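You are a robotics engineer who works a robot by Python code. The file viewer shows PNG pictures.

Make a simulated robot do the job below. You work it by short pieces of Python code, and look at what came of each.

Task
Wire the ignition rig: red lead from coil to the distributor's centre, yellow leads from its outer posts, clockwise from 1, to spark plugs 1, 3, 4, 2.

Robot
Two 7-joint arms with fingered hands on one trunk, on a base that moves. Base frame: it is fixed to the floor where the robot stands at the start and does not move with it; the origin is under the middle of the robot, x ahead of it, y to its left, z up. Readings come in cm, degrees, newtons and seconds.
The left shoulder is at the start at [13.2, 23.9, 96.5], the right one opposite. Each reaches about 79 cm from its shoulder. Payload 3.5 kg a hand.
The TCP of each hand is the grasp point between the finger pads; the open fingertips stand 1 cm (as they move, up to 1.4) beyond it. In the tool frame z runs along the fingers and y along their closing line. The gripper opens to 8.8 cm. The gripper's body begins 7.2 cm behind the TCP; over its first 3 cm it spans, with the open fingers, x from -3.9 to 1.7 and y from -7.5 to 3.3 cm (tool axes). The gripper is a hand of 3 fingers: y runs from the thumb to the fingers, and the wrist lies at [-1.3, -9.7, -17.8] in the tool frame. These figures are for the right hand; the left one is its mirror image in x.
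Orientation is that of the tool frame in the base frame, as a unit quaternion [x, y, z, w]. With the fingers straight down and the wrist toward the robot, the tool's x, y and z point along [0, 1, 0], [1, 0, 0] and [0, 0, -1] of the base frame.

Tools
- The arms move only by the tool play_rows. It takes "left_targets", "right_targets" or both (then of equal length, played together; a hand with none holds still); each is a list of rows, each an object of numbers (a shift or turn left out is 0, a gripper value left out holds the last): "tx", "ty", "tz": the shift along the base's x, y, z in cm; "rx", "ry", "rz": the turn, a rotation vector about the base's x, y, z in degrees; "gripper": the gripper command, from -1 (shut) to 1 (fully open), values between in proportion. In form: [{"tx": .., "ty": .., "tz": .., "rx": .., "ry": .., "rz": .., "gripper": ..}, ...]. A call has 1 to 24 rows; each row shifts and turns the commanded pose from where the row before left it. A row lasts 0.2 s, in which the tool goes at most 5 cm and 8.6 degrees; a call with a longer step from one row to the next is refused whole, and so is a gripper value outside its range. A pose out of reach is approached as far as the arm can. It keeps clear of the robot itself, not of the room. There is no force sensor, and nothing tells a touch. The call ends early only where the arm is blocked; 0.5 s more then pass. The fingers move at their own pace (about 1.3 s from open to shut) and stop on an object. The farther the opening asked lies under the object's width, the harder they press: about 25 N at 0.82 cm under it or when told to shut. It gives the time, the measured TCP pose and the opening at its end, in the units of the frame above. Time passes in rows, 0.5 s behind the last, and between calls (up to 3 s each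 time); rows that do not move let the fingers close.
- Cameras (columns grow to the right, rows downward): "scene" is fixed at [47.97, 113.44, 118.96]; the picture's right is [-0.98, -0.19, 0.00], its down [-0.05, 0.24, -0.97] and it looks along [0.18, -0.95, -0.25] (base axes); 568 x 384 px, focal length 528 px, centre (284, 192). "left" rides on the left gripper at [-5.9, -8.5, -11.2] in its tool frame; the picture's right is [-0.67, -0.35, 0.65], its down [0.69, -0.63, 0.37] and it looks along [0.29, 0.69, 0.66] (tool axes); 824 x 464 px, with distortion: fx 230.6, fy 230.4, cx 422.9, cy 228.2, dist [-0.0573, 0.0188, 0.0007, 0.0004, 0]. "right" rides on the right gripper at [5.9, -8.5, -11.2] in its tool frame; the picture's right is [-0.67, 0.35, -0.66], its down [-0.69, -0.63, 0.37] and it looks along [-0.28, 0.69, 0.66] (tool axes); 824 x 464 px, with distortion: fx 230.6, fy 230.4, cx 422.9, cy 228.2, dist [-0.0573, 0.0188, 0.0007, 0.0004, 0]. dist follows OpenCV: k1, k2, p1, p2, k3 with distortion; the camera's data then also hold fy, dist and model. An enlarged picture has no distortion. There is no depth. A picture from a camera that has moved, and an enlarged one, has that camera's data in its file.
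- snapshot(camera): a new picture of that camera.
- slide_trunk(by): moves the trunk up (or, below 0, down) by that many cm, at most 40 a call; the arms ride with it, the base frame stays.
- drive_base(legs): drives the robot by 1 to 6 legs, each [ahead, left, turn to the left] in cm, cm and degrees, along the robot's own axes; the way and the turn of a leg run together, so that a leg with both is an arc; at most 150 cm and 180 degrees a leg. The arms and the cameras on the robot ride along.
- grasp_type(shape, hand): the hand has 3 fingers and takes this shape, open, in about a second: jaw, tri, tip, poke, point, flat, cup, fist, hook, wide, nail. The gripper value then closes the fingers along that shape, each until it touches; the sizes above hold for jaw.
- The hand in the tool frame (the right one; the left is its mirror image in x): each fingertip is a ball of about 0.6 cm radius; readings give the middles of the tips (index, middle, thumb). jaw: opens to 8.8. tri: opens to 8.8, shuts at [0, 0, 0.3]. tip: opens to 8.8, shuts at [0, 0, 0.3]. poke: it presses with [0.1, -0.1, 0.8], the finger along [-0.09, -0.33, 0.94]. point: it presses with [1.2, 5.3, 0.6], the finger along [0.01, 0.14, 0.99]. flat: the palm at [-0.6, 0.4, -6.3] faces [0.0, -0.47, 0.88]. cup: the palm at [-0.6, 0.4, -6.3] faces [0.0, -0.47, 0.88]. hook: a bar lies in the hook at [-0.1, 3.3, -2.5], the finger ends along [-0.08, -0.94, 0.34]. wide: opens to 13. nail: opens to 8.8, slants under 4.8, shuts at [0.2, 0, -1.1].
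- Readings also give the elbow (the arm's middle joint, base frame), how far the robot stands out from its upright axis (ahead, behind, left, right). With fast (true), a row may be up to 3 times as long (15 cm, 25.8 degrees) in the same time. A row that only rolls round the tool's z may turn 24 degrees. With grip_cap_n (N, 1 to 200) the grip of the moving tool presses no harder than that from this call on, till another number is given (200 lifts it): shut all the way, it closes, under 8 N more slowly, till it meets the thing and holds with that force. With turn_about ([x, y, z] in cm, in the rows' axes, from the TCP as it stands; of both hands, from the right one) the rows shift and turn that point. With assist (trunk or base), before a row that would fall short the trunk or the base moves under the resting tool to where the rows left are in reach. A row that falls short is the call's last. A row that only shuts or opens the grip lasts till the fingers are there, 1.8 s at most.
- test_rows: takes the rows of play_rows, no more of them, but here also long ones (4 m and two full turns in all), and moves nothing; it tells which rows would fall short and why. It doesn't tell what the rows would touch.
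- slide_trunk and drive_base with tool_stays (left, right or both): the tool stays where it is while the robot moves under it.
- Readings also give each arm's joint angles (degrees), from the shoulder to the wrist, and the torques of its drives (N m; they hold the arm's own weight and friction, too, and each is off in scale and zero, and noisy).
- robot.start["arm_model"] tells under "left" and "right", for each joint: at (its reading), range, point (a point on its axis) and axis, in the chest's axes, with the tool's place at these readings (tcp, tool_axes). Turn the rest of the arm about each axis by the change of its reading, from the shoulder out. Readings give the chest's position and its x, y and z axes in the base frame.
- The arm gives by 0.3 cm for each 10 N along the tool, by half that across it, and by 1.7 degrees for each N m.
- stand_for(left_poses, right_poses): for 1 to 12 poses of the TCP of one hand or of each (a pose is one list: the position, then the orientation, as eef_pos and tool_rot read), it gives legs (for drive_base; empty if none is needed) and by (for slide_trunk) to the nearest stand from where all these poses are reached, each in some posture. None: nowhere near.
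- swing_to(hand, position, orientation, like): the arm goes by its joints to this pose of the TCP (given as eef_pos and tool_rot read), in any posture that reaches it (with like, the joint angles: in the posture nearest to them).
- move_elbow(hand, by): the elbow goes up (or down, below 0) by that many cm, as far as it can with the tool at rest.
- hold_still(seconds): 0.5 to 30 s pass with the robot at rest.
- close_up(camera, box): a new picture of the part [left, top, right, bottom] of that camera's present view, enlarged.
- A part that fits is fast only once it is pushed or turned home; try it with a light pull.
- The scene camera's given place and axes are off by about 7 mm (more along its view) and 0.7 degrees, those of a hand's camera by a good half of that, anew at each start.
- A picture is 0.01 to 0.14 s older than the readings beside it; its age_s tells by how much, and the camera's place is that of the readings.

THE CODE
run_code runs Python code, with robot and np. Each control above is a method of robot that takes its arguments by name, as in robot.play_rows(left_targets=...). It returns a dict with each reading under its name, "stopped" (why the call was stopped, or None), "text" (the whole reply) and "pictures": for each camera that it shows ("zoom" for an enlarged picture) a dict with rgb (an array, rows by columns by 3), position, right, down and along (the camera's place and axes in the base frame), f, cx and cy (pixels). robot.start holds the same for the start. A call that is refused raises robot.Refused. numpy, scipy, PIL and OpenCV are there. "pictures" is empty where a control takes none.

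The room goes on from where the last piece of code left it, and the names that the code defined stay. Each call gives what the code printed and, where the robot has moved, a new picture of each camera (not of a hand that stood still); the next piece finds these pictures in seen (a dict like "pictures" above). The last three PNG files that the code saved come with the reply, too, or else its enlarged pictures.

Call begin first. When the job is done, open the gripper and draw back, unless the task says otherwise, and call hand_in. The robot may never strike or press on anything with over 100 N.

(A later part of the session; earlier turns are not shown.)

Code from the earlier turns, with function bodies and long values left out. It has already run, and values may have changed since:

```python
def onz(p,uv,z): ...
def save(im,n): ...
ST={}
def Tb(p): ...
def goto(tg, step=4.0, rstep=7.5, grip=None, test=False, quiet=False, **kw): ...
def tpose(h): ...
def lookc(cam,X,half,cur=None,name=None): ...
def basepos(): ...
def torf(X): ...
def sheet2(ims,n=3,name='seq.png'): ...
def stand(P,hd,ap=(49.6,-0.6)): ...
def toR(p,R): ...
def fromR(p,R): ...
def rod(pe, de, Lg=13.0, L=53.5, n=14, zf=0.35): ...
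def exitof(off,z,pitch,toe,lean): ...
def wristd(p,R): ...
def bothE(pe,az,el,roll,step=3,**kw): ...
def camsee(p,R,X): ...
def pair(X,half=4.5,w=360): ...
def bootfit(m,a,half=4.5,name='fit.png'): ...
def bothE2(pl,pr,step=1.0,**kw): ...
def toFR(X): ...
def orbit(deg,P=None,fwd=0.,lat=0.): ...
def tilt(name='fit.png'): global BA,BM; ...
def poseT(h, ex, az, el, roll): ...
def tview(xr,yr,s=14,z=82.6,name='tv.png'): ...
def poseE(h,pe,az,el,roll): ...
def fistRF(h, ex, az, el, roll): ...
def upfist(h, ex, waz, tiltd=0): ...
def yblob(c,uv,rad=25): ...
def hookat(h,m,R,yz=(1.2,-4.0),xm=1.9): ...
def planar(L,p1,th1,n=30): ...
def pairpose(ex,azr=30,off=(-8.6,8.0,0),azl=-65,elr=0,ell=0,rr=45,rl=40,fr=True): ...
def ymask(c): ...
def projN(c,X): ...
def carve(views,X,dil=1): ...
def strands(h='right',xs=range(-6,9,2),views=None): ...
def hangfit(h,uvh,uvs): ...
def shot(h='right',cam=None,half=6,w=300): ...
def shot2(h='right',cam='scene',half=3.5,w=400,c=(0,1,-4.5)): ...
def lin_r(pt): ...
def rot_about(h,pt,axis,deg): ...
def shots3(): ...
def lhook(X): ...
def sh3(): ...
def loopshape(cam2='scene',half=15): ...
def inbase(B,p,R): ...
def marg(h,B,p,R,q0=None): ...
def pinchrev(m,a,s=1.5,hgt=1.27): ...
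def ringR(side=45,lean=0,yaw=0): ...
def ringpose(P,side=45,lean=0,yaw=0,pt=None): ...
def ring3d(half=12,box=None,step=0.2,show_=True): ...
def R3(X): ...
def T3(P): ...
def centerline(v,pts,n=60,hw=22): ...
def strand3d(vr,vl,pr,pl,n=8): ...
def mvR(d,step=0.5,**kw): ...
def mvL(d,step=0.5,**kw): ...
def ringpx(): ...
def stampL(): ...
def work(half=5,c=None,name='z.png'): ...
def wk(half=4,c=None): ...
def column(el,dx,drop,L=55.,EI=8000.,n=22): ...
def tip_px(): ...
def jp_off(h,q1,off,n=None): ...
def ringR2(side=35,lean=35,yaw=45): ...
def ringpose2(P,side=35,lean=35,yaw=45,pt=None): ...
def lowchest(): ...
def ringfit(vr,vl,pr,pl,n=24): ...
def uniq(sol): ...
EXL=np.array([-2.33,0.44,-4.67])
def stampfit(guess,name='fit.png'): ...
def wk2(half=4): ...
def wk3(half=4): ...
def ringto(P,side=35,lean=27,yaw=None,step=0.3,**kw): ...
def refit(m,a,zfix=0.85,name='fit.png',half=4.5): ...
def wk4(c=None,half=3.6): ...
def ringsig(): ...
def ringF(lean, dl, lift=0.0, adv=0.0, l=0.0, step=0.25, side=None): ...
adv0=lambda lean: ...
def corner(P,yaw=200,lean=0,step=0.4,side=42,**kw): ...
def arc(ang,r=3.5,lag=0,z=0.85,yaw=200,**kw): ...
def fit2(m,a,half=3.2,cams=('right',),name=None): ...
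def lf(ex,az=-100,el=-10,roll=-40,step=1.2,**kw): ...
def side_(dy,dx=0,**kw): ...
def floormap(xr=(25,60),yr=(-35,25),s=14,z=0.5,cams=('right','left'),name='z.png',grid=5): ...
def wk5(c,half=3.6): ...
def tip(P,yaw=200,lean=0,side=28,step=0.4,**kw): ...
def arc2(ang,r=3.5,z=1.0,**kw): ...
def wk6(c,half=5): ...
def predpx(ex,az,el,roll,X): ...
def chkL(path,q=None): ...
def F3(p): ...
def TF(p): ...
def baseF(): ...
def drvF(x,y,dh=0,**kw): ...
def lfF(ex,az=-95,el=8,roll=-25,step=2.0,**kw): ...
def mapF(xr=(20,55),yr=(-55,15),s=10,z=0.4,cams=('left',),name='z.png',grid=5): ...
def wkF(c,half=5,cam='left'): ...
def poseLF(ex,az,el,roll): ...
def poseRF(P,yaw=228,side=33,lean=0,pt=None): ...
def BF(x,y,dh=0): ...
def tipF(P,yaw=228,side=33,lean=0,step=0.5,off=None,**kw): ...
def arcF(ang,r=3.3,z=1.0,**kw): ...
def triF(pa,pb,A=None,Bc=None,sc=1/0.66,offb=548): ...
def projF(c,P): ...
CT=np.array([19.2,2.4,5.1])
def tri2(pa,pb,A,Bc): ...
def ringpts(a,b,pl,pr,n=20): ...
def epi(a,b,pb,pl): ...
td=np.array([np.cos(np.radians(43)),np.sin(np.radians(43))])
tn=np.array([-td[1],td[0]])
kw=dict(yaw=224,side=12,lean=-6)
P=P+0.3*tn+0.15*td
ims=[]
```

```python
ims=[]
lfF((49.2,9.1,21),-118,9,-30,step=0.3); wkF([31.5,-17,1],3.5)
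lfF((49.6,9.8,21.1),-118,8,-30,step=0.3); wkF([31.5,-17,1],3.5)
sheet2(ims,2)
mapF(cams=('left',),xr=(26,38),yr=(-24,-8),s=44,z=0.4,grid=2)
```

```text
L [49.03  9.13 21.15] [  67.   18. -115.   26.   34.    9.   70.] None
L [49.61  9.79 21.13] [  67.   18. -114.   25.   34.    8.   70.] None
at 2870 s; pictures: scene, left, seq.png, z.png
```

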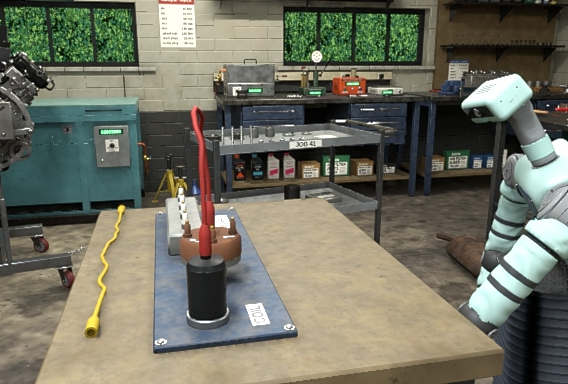

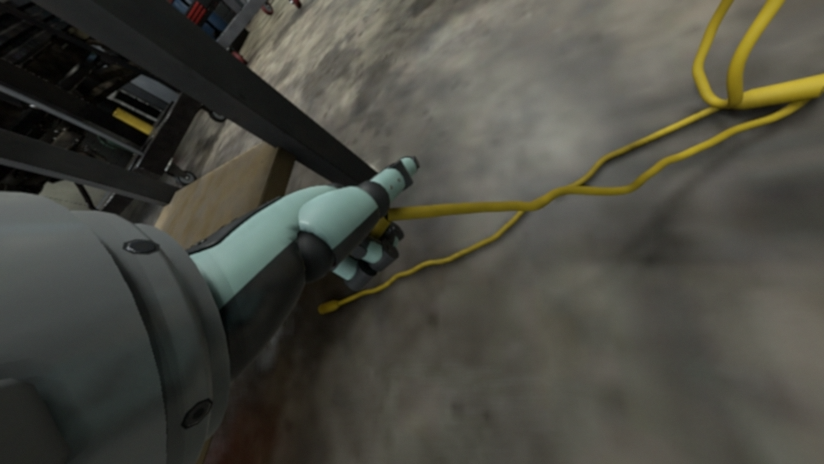

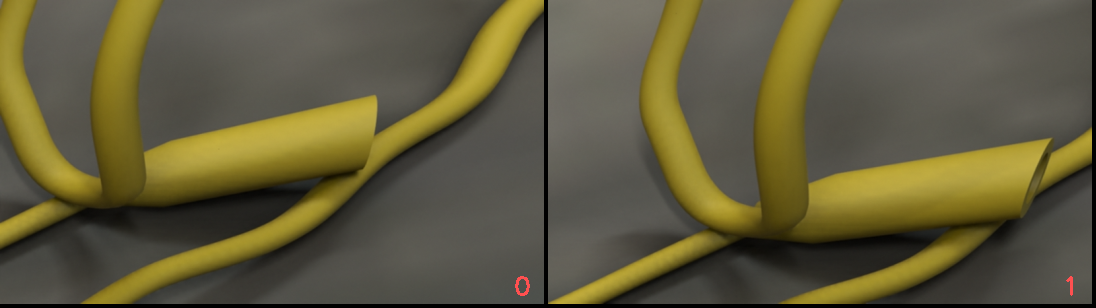

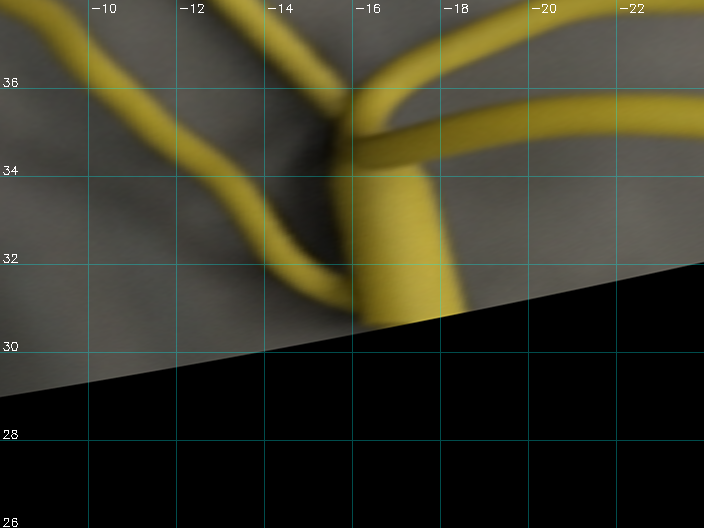

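```python
ims=[]
lfF((50.0,10.2,21.7),-121,11,-29,step=0.3); wkF([31.5,-16.5,1],3.5)
lfF((50.5,10.6,21.9),-122,11,-29,step=0.3); wkF([31.5,-16.5,1],3.5)
sheet2(ims,2)
mapF(cams=('left',),xr=(26,38),yr=(-24,-8),s=44,z=0.4,grid=2)
```

```text
L [49.94 10.14 21.65] [  68.   14. -131.   14.   28.   22.   85.] None
!! ['left hand out of reach, approached as far as the arm can: row 2 (row 2: the arm is stretched; short by 0.4 cm and 0.0 degrees)']
STOPPED short
L [50.34 10.17 21.73] [  67.   13. -133.   12.   29.   23.   85.] None
at 2872 s; pictures: scene, left, seq.png, z.png
```

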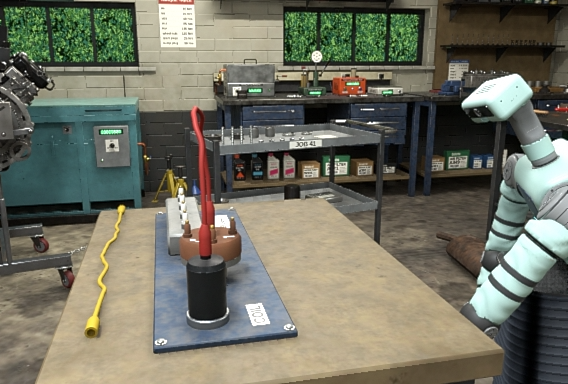

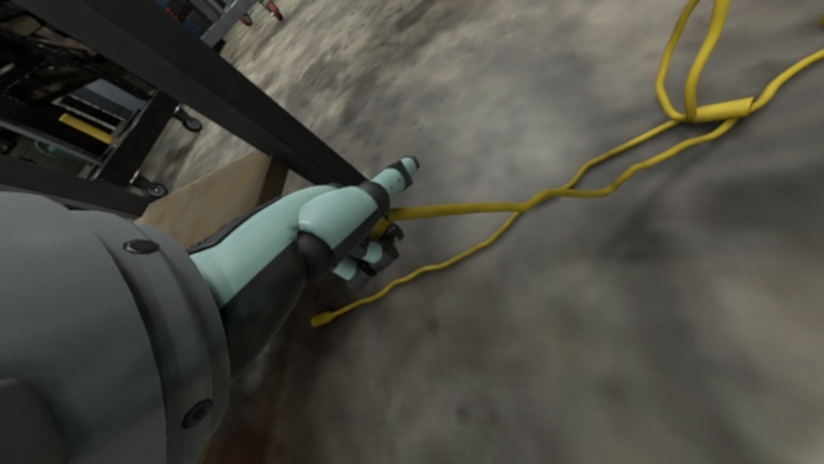

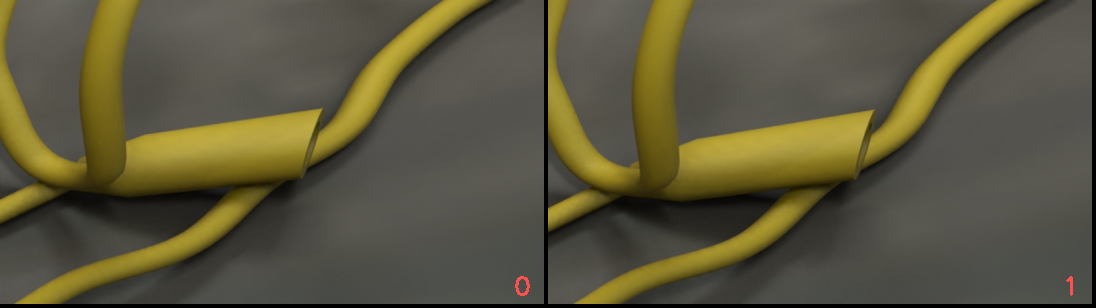

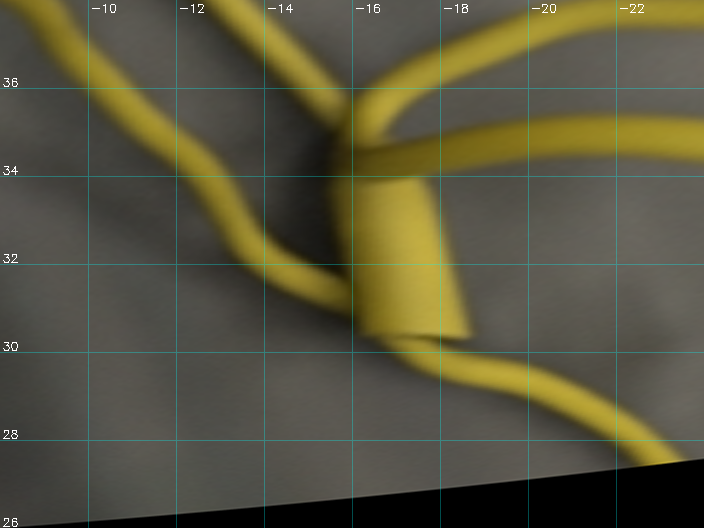

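```python
qR=np.array(ST['right_joint angles']); qL=np.array([60,25,-90,40,20,0,60.])
pr,Rr=tpose('right')
for b in [(-1.25,-3.6,0),(0.5,-3.6,0),(0.5,-4,-10),(2,-4,-12),(3,-3,-18),(4,-5,-15)]:
    B=BF(*b); print(b,'R',marg('right',B,pr,Rr,q0=qR))
    for ex,az,el,roll in [((54,7,21.5),-126,11,-29),((57,4,22),-130,11,-29),((57,4,22),-124,5,-20)]:
        print('    L',ex,az,el,roll,marg('left',B,*poseLF(ex,az,el,roll),q0=qL))
```

```text
(-1.25, -3.6, 0) R ([34, 13, -58, 47, -56, -58, 74], np.float64(0.0), 36)
    L (54, 7, 21.5) -126 11 -29 ([59, 13, -62, 20, -76, 25, 116], np.float64(6.4), 18)
    L (57, 4, 22) -130 11 -29 ([62, 13, -71, 22, -71, 26, 118], np.float64(9.5), 20)
    L (57, 4, 22) -124 5 -20 ([67, 5, -82, 4, -75, 30, 132], np.float64(8.4), 2)
(0.5, -3.6, 0) R ([32, 13, -58, 49, -57, -59, 74], np.float64(0.0), 36)
    L (54, 7, 21.5) -126 11 -29 ([59, 13, -60, 19, -78, 24, 116], np.float64(4.5), 17)
    L (57, 4, 22) -130 11 -29 ([61, 12, -68, 21, -74, 26, 118], np.float64(8.0), 19)
    L (57, 4, 22) -124 5 -20 ([67, 11, -86, 19, -86, 26, 150], np.float64(6.9), 17)
(0.5, -4, -10) R ([39, 5, -64, 38, -60, -55, 73], np.float64(0.0), 28)
    L (54, 7, 21.5) -126 11 -29 ([59, 20, -73, 13, -39, 25, 96], np.float64(0.0), 11)
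    L (57, 4, 22) -130 11 -29 ([57, 20, -56, 21, -74, 26, 112], np.float64(3.4), 19)
    L (57, 4, 22) -124 5 -20 ([64, 20, -83, 18, -78, 23, 146], np.float64(1.2), 16)
(2, -4, -12) R ([38, 5, -65, 38, -61, -55, 73], np.float64(0.0), 28)
    L (54, 7, 21.5) -126 11 -29 ([58, 31, -91, 33, -9, 12, 91], np.float64(0.0), 31)
    L (57, 4, 22) -130 11 -29 ([59, 21, -67, 16, -52, 25, 102], np.float64(0.4), 14)
    L (57, 4, 22) -124 5 -20 ([72, 23, -128, 28, -11, 10, 131], np.float64(0.0), 19)
(3, -3, -18) R ([40, 1, -68, 33, -64, -52, 73], np.float64(0.0), 24)
    L (54, 7, 21.5) -126 11 -29 ([52, 39, -85, 44, 15, 6, 69], np.float64(0.0), 42)
    L (57, 4, 22) -130 11 -29 ([58, 33, -90, 34, -8, 13, 91], np.float64(0.0), 32)
    L (57, 4, 22) -124 5 -20 ([60, 36, -88, 43, 77, -14, 22], np.float64(0.0), 41)
(4, -5, -15) R ([38, 1, -67, 35, -63, -56, 74], np.float64(0.0), 24)
    L (54, 7, 21.5) -126 11 -29 ([53, 38, -87, 44, 11, 7, 72], np.float64(0.0), 42)
    L (57, 4, 22) -130 11 -29 ([59, 33, -91, 34, -11, 13, 92], np.float64(0.0), 32)
    L (57, 4, 22) -124 5 -20 ([65, 35, -102, 44, 80, -9, 26], np.float64(0.0), 42)
at 2872 s; pictures: none, as the robot has not moved
```

```python
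ims=[]
lfF((49,7,21.7),-121,11,-29,step=0.5); wkF([31.5,-16.5,1],3.5)
drvF(2.5,-4,-15,tool_stays='both')
p,R=tpose('left'); print('L',F3(p+R@EXL),np.round(ST['left_joint angles'])); p,R=tpose('right'); print('R',F3(p+R@CT),np.round(ST['right_joint angles']))
wkF([31.5,-16.5,1],3.5); sheet2(ims,2)
```

```text
L [49.05  6.89 21.83] [  70.   17. -123.   27.   33.   10.   78.] None
base [-17.4 -21.  -40.9] None
baseF (array([ 2.28, -4.58]), -15.4)
L [48.98  6.77 21.89] [ 42.  41. -69.  58.  20.  -6.  59.]
R [ 36.85 -16.22   0.72] [ 43.   4. -79.  36. -48. -60.  76.]
at 2877 s; pictures: scene, left, seq.png
```

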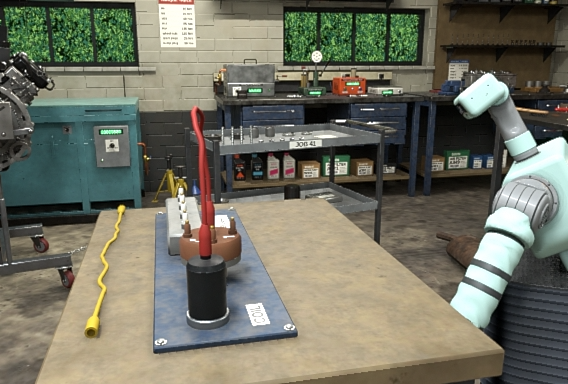

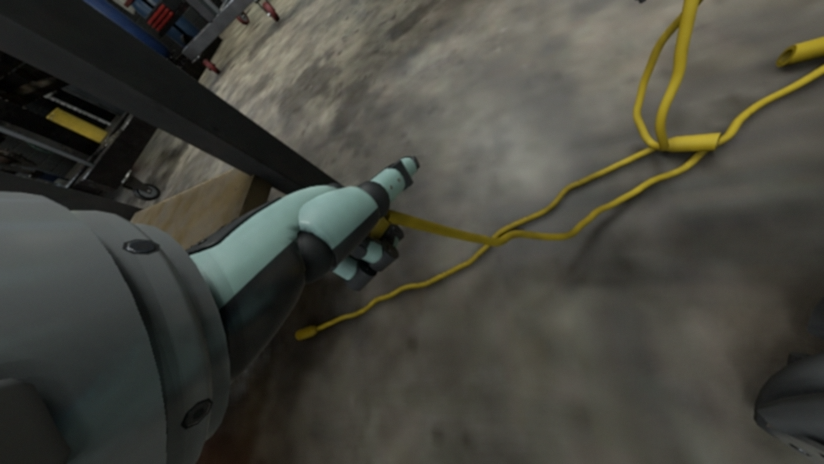

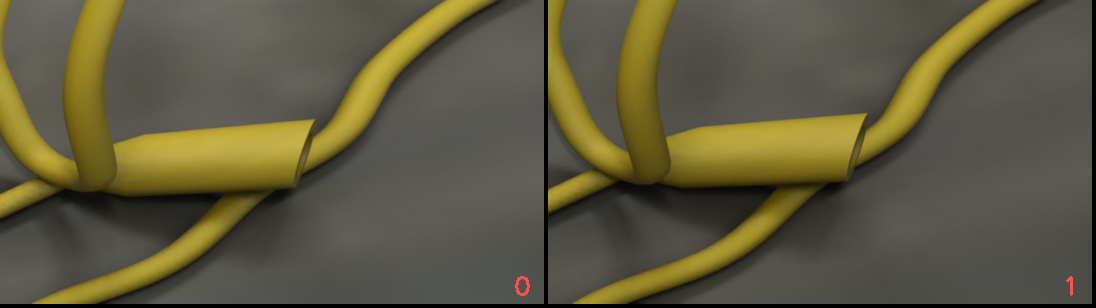

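```python
ims=[]
lfF((53,5,20.5),-125,11,-29,step=0.6); wkF([31.5,-16.5,1],3.5)
lfF((54.3,5.8,20.3),-126,11,-29,step=0.3); wkF([31.5,-16.5,1],3.5)
lfF((55.1,6.2,20.3),-126,11,-29,step=0.3); wkF([31.5,-16.5,1],3.5)
sheet2(ims,2)
mapF(cams=('left',),xr=(26,38),yr=(-24,-8),s=44,z=0.4,grid=2)
```

```text
L [53.05  5.04 20.34] [ 56.  33. -91.  38.  25.   7.  63.] None
L [54.08  5.63 20.35] [ 58.  31. -98.  33.  25.  12.  66.] None
L [55.25  6.31 20.36] [  59.   28. -104.   24.   23.   19.   70.] None
at 2882 s; pictures: scene, left, seq.png, z.png
```

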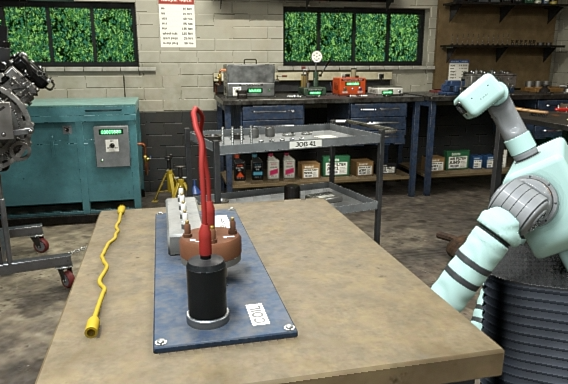

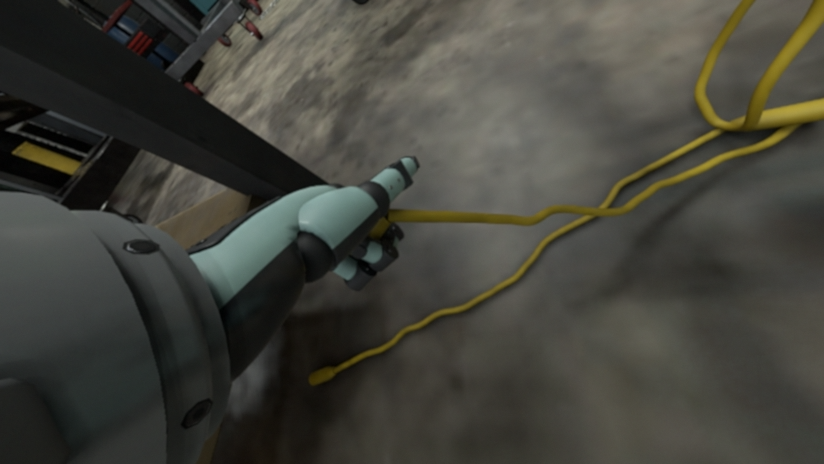

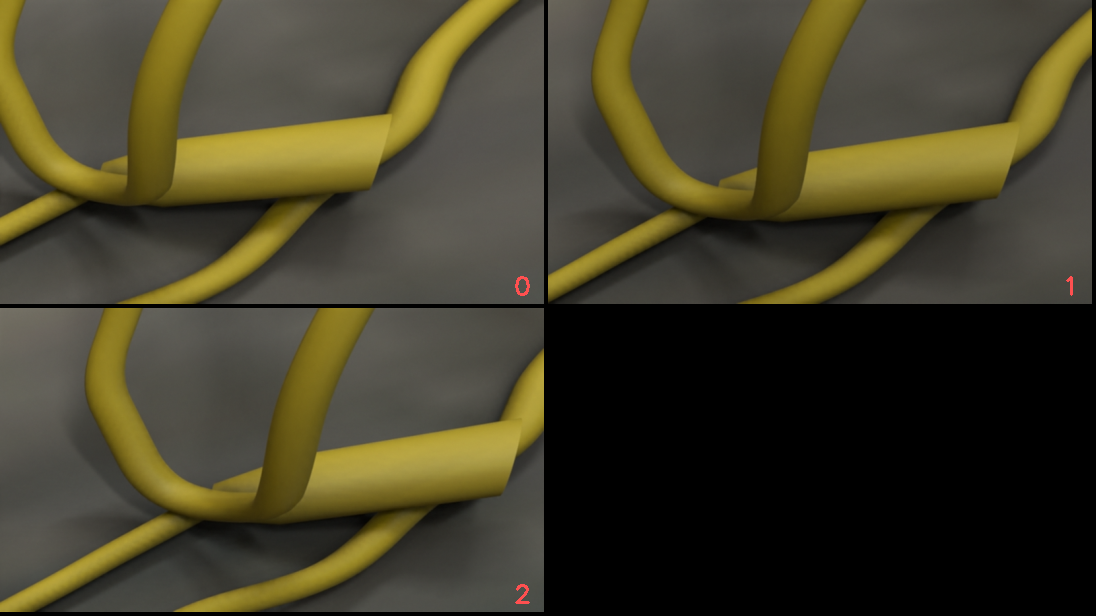

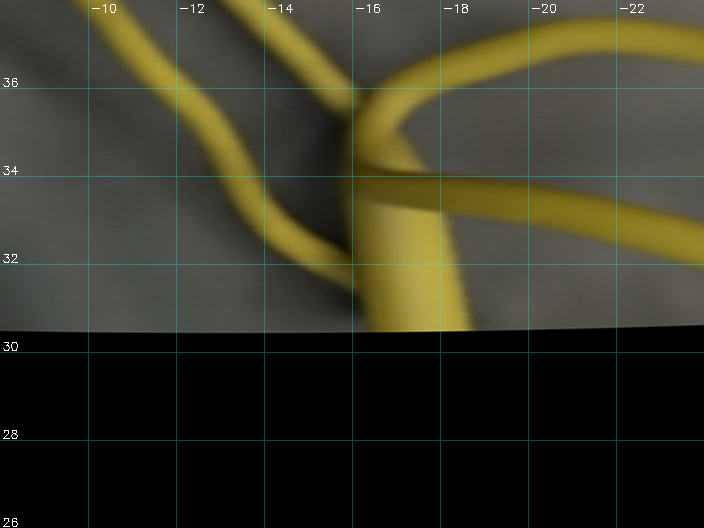

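```python
ims=[]
lfF((55.2,5.6,21.4),-132,14,-27,step=0.3); wkF([31.5,-16.5,1],3.5)
lfF((55.8,5.8,21.5),-132,14,-27,step=0.3); wkF([31.5,-16.5,1],3.5)
sheet2(ims,2)
mapF(cams=('left',),xr=(26,38),yr=(-24,-8),s=44,z=0.4,grid=2)
```

```text
L [55.22  5.7  21.28] [  63.   28. -114.   25.   18.   25.   76.] None
L [55.79  5.95 21.52] [  63.   26. -117.   19.   16.   29.   80.] None
at 2884 s; pictures: scene, left, seq.png, z.png
```

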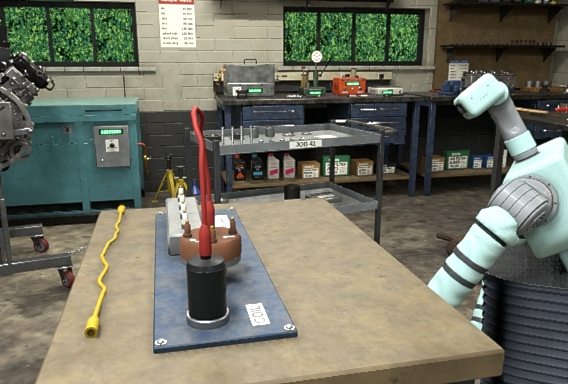

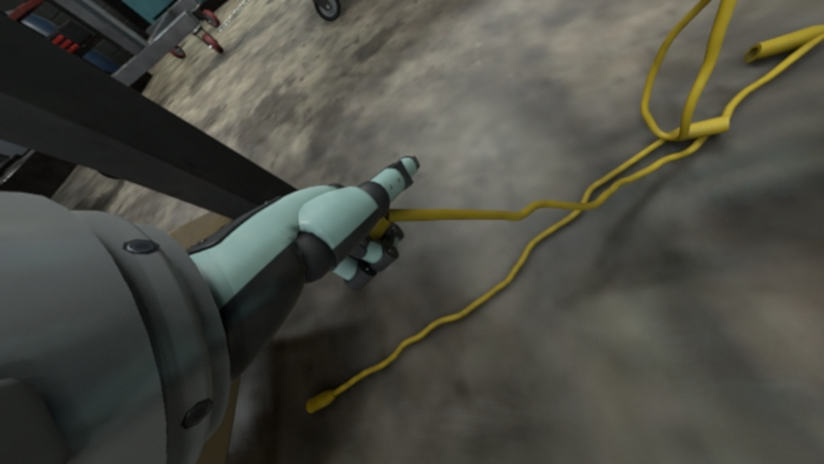

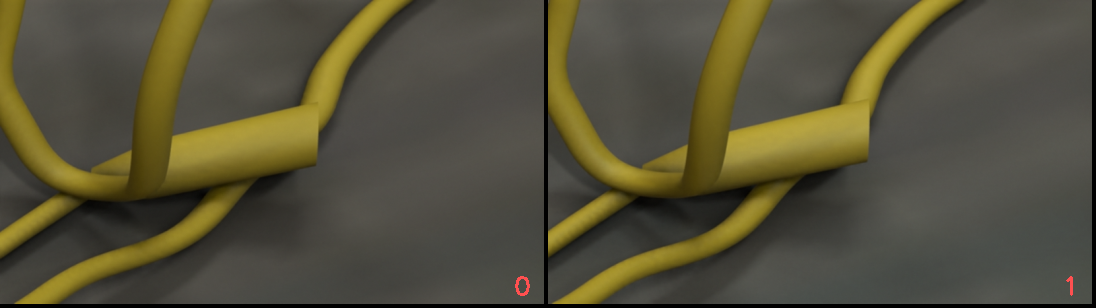

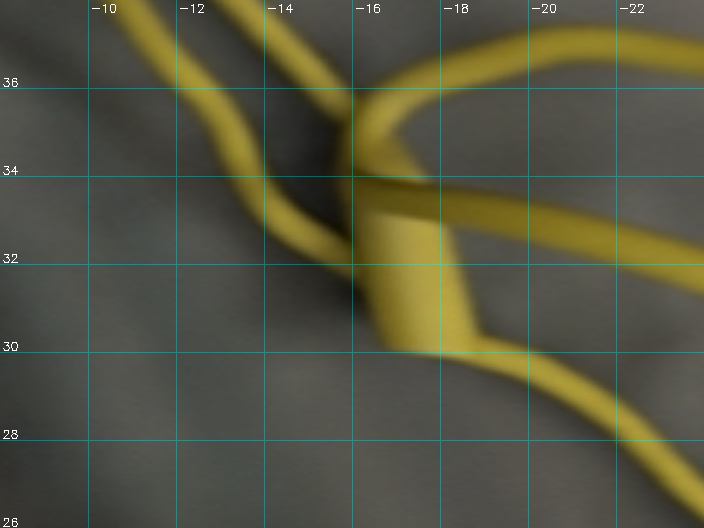

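```python
ims=[]
lfF((52.5,5.5,21.5),-128,13,-28,step=0.5)
lfF((46,7.5,21.5),-120,12,-30,step=0.7); wkF([31.5,-16.5,1],3.5)
print(tipF([P[0],P[1],1.6],step=0.2,**kw)); print(tipF([P[0],P[1],4.0],step=0.4,**kw)); robot.hold_still(seconds=0.6); wkF([31.5,-16.5,1],3.5)
sheet2(ims,2)
mapF(cams=('left','right'),xr=(26,38),yr=(-24,-8),s=40,z=0.4,grid=2)
```

```text
L [52.45  5.19 21.55] [ 58.  37. -95.  44.  23.   7.  66.] None
L [45.96  7.39 21.5 ] [ 34.  39. -60.  61.  13.  -7.  57.] None
(array([ 36.89, -15.99,   1.45]), array([ 42.,   6., -78.,  42., -47., -60.,  72.]), None)
(array([ 37.08, -16.04,   4.1 ]), array([ 40.,  12., -75.,  56., -42., -64.,  63.]), None)
at 2893 s; pictures: scene, right, left, seq.png, z.png
```

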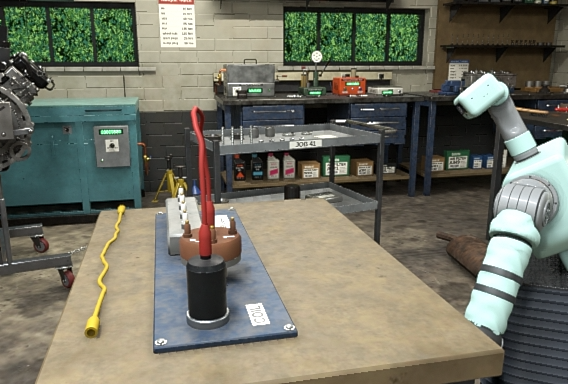

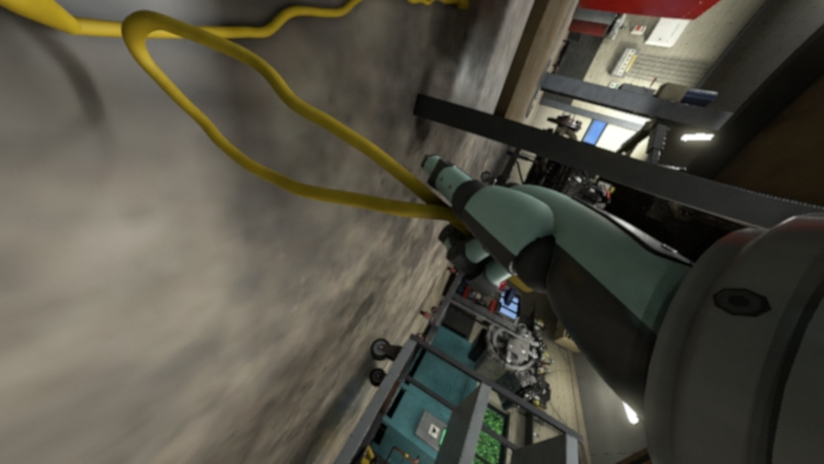

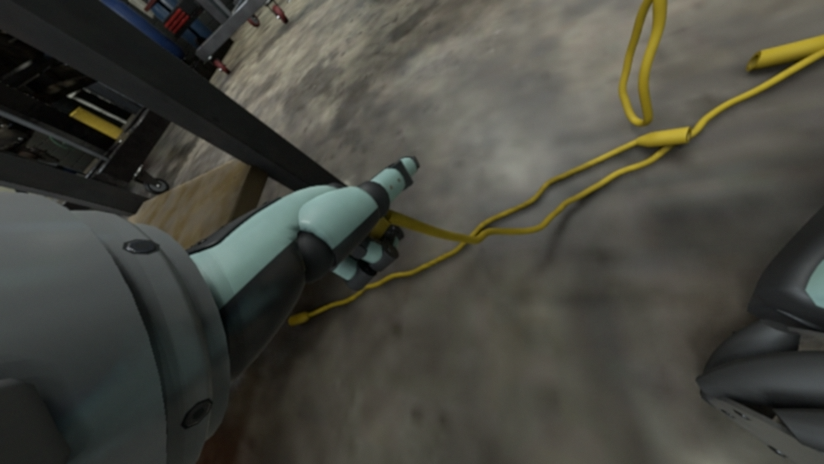

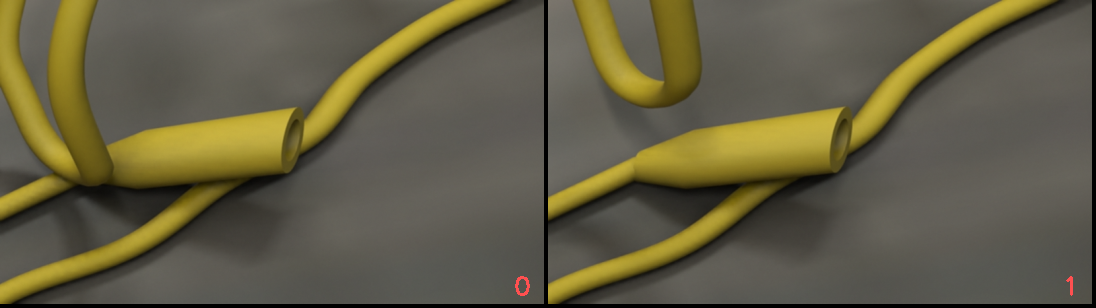

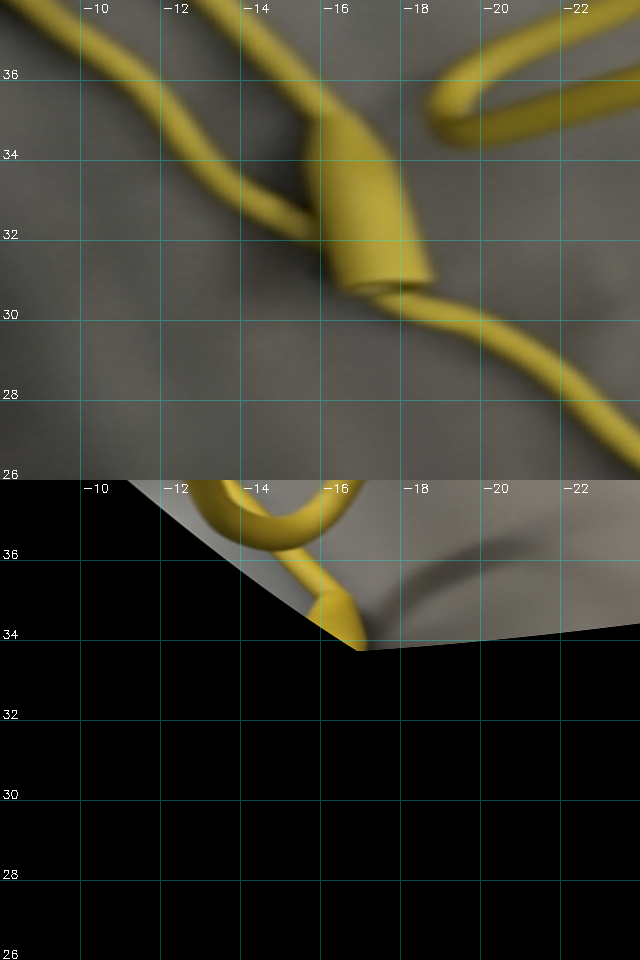

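```python
print(tipF([P[0],P[1],6.5],step=0.8,**kw))
lfF((42,7.5,21.5),-115,12,-32,step=0.7)
drvF(-4,-5,0,tool_stays='left')
p,R=tpose('left'); print('L',F3(p+R@EXL),np.round(ST['left_joint angles'])); p,R=tpose('right'); print('R',F3(p+R@CT),np.round(ST['right_joint angles']))
for yaw,side,lean in [(160,18,5),(160,18,15),(155,22,10),(170,22,10)]:
    p,R=poseRF([29.0,-15.3,0.6],yaw,side,lean); print(yaw,side,lean,'tcp',F3(p).round(),'cam',F3(p+R@np.array([5.9,-8.5,-11.2])).round(),marg('right',basepos(),p,R,q0=ST['right_joint angles']))
    goto({'right':(p,R)},step=4,test=True)
```

```text
(array([ 37.12, -15.7 ,   6.4 ]), array([ 39.,  15., -73.,  66., -39., -66.,  57.]), None)
L [41.88  7.58 21.43] [ 21.  34. -43.  65.   4.  -9.  54.] None
base [-23.3 -18.3 -25. ] None
baseF (array([-4.22, -4.7 ]), 0.5)
L [41.75  7.86 21.49] [ 53.  28. -78.  46.  25.  -5.  54.]
R [32.55 -6.41  6.41] [ 39.  15. -73.  66. -39. -66.  57.]
160 18 5 tcp [ 29. -25.  18.] cam [ 27. -12.  24.] ([34, 0, -34, 40, -14, -88, 89], np.float64(0.0), 23)
every row is in reach
right fingertips at the last pose, as now bent (base frame): [[21.0, -44.2, 20.8], [20.9, -45.0, 22.1], [23.7, -44.1, 15.8]]
160 18 15 tcp [ 32. -26.  17.] cam [ 30. -13.  24.] ([45, 2, -40, 28, 3, -81, 79], np.float64(0.0), 25)
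every row is in reach
right fingertips at the last pose, as now bent (base frame): [[24.2, -45.5, 19.6], [24.3, -46.4, 20.8], [26.1, -45.0, 14.3]]
155 22 10 tcp [ 29. -27.  17.] cam [ 28. -14.  24.] ([34, 4, -32, 43, -6, -84, 84], np.float64(0.0), 27)
every row is in reach
right fingertips at the last pose, as now bent (base frame): [[21.2, -46.4, 19.9], [21.1, -47.3, 21.1], [23.7, -46.0, 14.8]]
170 22 10 tcp [ 32. -27.  17.] cam [ 28. -14.  24.] ([37, 6, -41, 42, -8, -79, 76], np.float64(0.0), 29)
every row is in reach
right fingertips at the last pose, as now bent (base frame): [[23.4, -45.5, 19.9], [23.5, -46.3, 21.0], [25.7, -44.5, 14.8]]
at 2899 s; pictures: scene, right, left
```

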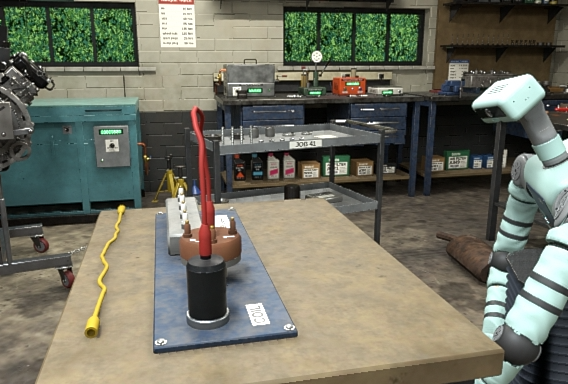

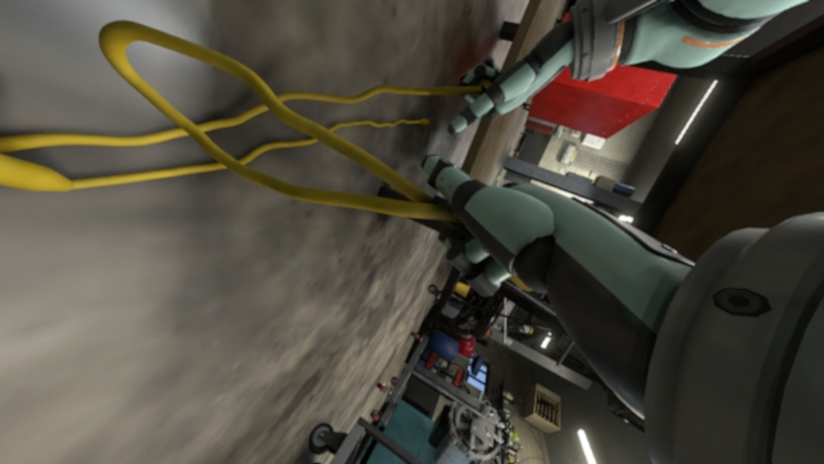

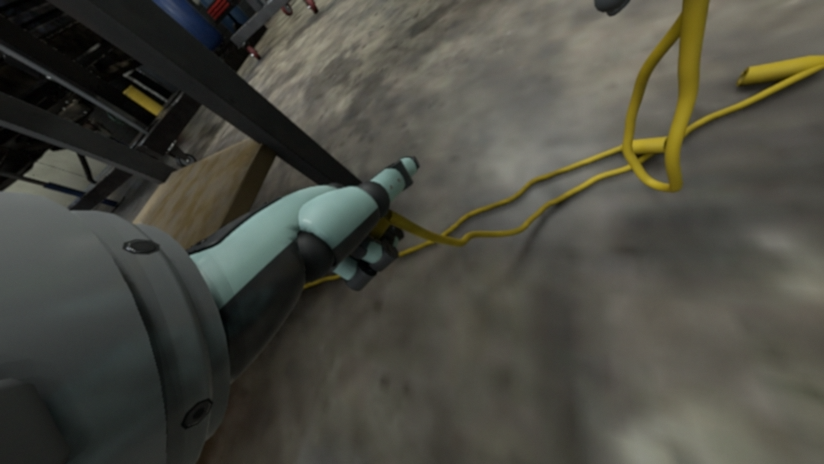

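```python
kw=dict(yaw=160,side=18,lean=8)
print(tipF([30,-14,7],yaw=195,side=15,lean=0,step=1.0))
print(tipF([28.6,-15.0,5],step=0.8,**kw)); print(tipF([28.6,-15.0,2.0],step=0.5,**kw)); robot.hold_still(seconds=1.0)
a=lookc('left',TF([30.5,-16,1.8]),4.5); b=lookc('right',TF([30.5,-16,1.8]),4.5)
save(np.vstack([a['rgb'],b['rgb']]),'z1.png')
```

```text
(array([ 29.74, -14.1 ,   6.82]), array([ 25.,  10., -47.,  71., -27., -88.,  65.]), None)
!! ["stopped in row 12 (right hand): the arm was blocked (arm near the robot's body); the commanded pose is now the measured one"]
STOPPED stopped in row 12 (right hand): the arm was blocked (arm near the robot's body); the commanded pose is now the measured one
(array([ 28.79, -14.6 ,   5.39]), array([ 25.,   2., -33.,  64., -17., -96.,  74.]), "stopped in row 12 (right hand): the arm was blocked (arm near the robot's body); the commanded pose is now the measured one")
(array([ 28.5 , -14.84,   1.98]), array([ 31.,  -0., -28.,  48., -15., -90.,  80.]), None)
at 2909 s; pictures: scene, right, z1.png
```

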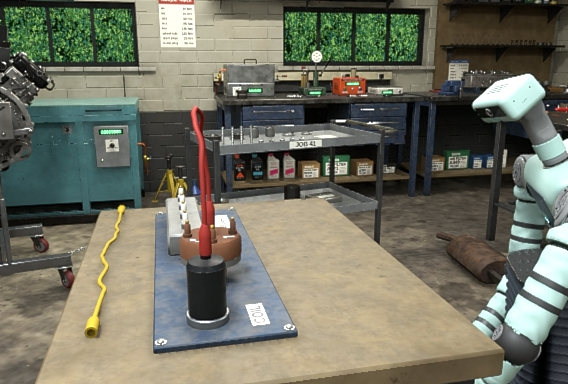

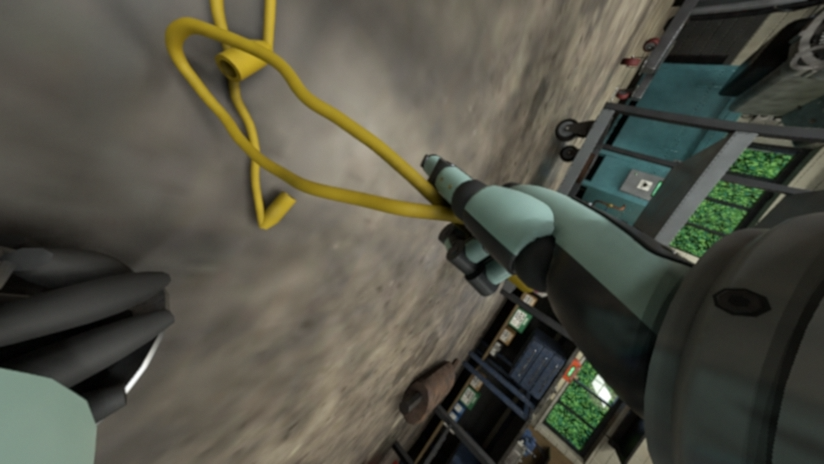

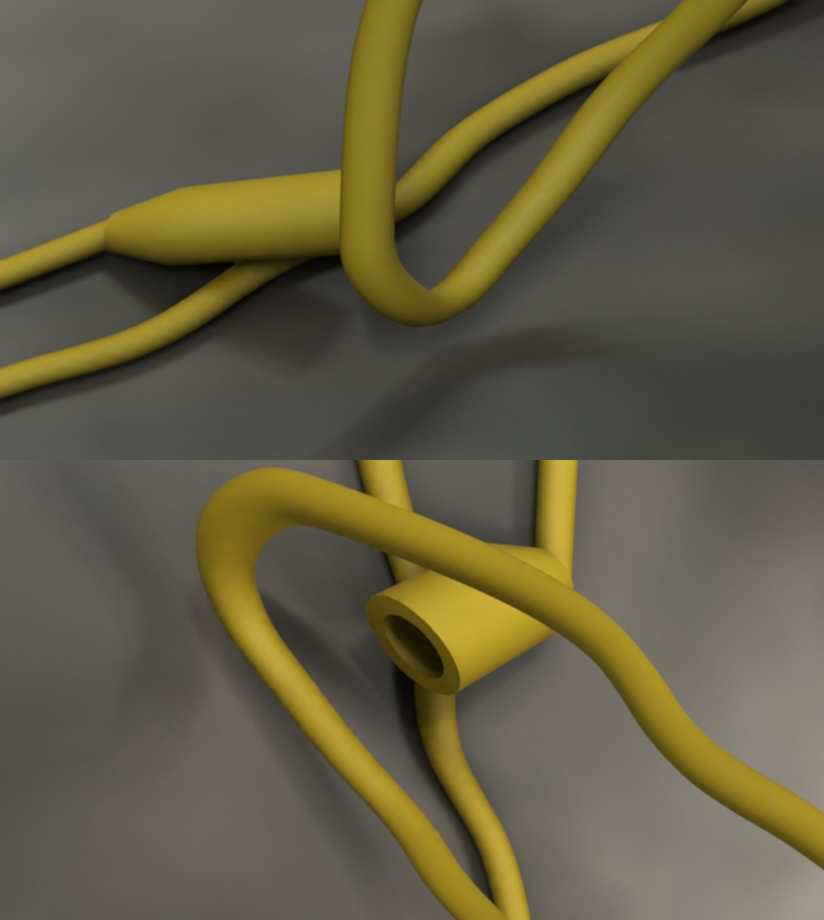

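```python
m=F3(Tb(onz(b,(413,185),1.95))); print('mouth (right cam at z=1.95)',m, np.round(projF(a,m)))
print('neck',tri2((108,235),(560,125),a,b))
Lp=[(390,0),(370,120),(366,240),(385,285),(425,305),(465,280),(540,200),(620,90),(710,0)]
for pb in [(420,400),(350,310),(290,230),(250,170),(228,110),(232,60),(275,35),(380,65)]:
    print(pb,epi(a,b,pb,Lp[4:] if pb[1]>140 else Lp[:6]))
for pb in [(380,10),(405,105),(437,250),(445,300),(490,370)]: print('C',F3(Tb(onz(b,pb,0.4))))
```

```text
mouth (right cam at z=1.95) [ 31.31 -15.91   1.95] [[344. 224.]]
neck (array([ 35.08, -16.49,   0.12]), array([0.01, 0.01]))
(420, 400) (array([ 28.45, -19.01,   1.46]), array([0., 0.]), array([583.11, 140.73]))
(350, 310) (array([ 28.97, -17.98,  -2.45]), array([0., 0.]), array([432.16, 300.52]))
(290, 230) (array([ 29.1 , -15.86,   0.71]), array([0.02, 0.02]), array([460.81, 282.62]))
(250, 170) (array([ 29.26, -14.78,   2.01]), array([0.03, 0.03]), array([462.6, 281.5]))
(228, 110) (array([ 29.66, -14.03,   2.14]), array([0., 0.]), array([425.89, 304.45]))
(232, 60) (array([ 30.16, -13.51,   2.99]), array([0., 0.]), array([401.87, 293.43]))
(275, 35) (array([ 30.82, -13.4 ,   3.91]), array([0.01, 0.01]), array([374.39, 259.88]))
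(380, 65) (array([ 31.56, -14.01,   5.36]), array([0., 0.]), array([368.16, 175.13]))
C [ 33.23 -13.86   0.4 ]
C [ 32.47 -15.1    0.4 ]
C [ 31.05 -17.23   0.4 ]
C [ 30.46 -18.02   0.4 ]
C [ 30.15 -19.55   0.4 ]
at 2909 s; pictures: none, as the robot has not moved
```

```python
ims=[]
def both(c=(31.2,-15.9,1.3),h=3.2): wkF(list(c),h); wkF(list(c),h,'right')
print(tipF([28.7,-15.8,1.6],step=0.3,**kw)); print(tipF([29.0,-15.85,0.75],step=0.2,**kw)); robot.hold_still(seconds=0.6); both()
sheet2(ims,2)
```

```text
(array([ 28.73, -15.88,   1.7 ]), array([ 31.,   1., -28.,  48., -16., -89.,  80.]), None)
(array([ 28.9 , -15.8 ,   0.67]), array([ 34.,  -0., -29.,  41., -16., -86.,  82.]), None)
at 2912 s; pictures: scene, right, seq.png
```

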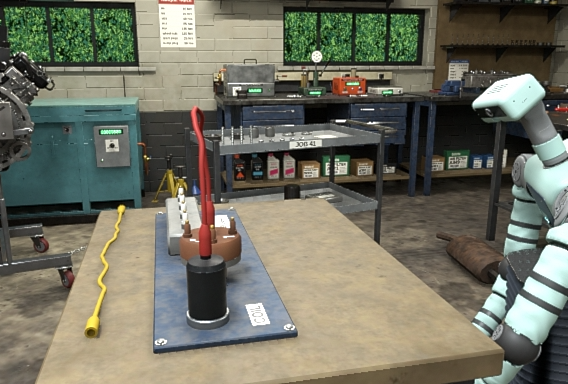

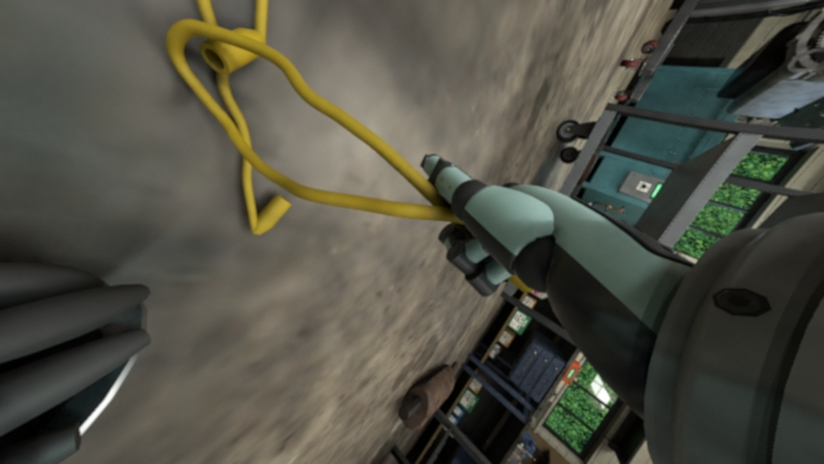

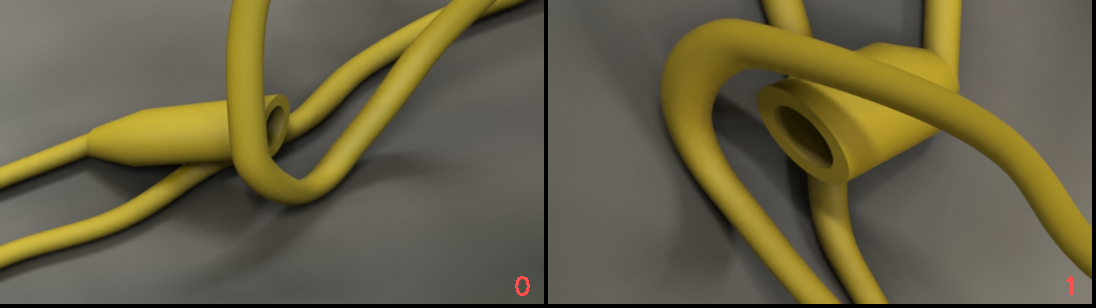

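```python
ims=[]
u_=np.array([np.cos(np.radians(-10)),np.sin(np.radians(-10))]); E0=np.array([29.0,-15.85])
for k in (0.7,1.4):
    Q=E0+k*u_; print(tipF([Q[0],Q[1],0.65],step=0.15,**kw)); both()
sheet2(ims,2)
```

```text
(array([ 29.89, -16.18,   0.71]), array([ 36.,  -0., -28.,  40., -16., -85.,  82.]), None)
(array([ 30.25, -15.88,   0.52]), array([ 38.,  -1., -28.,  37., -16., -84.,  82.]), None)
at 2915 s; pictures: scene, right, seq.png
```

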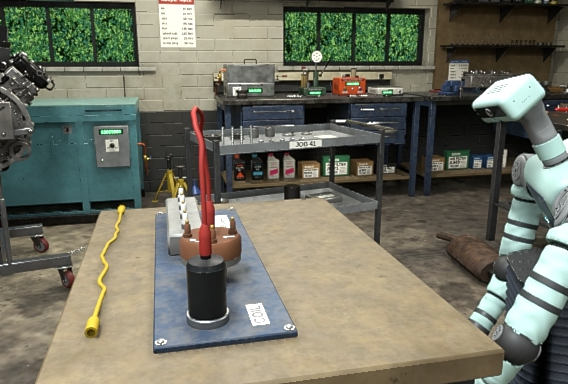

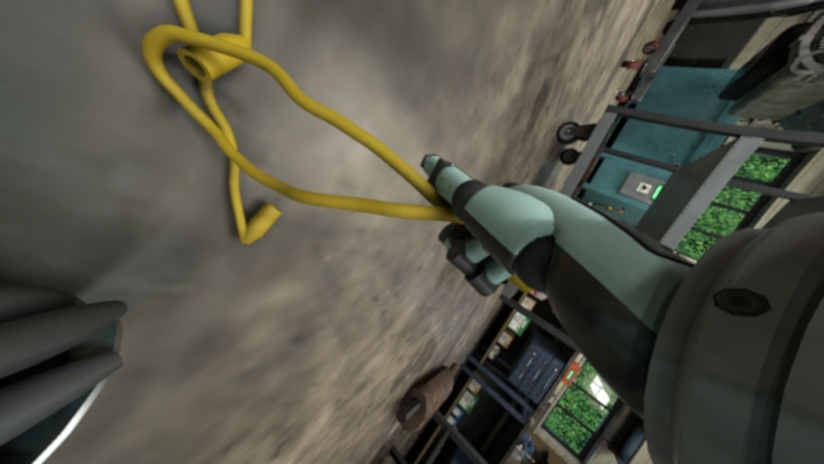

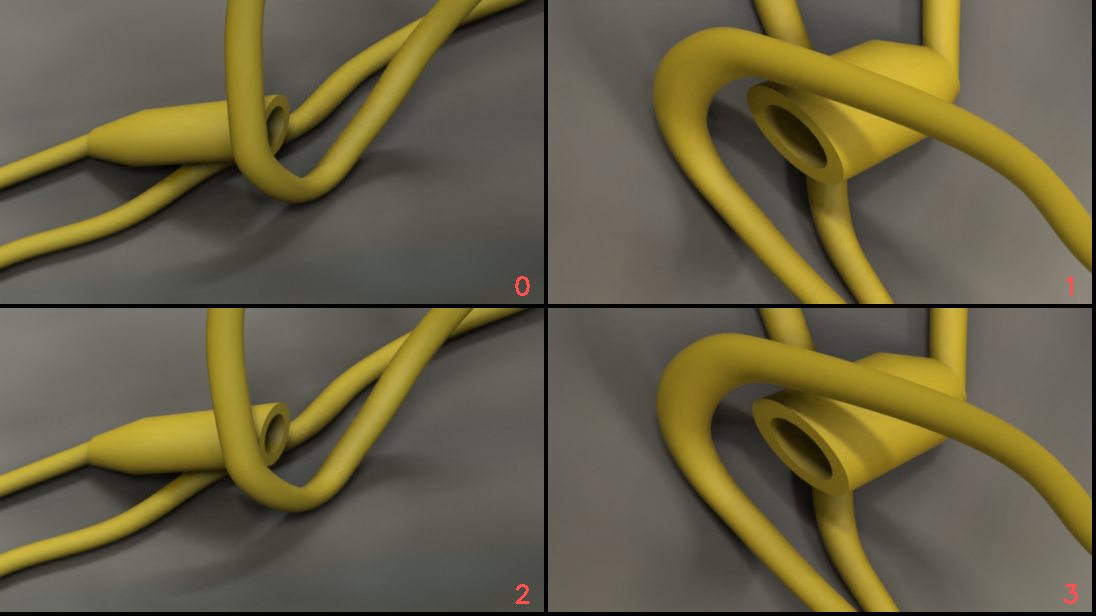

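```python
ims=[]
Q=E0+0.8*u_; print(tipF([Q[0],Q[1],0.65],step=0.15,**kw))
print(tipF([Q[0],Q[1],0.85],step=0.1,**kw)); both()
print(tipF([Q[0],Q[1],1.0],step=0.1,**kw)); both()
sheet2(ims,2)
```

```text
(array([ 29.88, -16.15,   0.61]), array([ 35.,  -0., -28.,  40., -16., -85.,  82.]), None)
(array([ 29.89, -15.79,   0.9 ]), array([ 35.,   0., -28.,  42., -16., -85.,  80.]), None)
(array([ 29.71, -16.1 ,   1.03]), array([ 35.,  -0., -28.,  42., -16., -86.,  81.]), None)
at 2918 s; pictures: scene, right, seq.png
```

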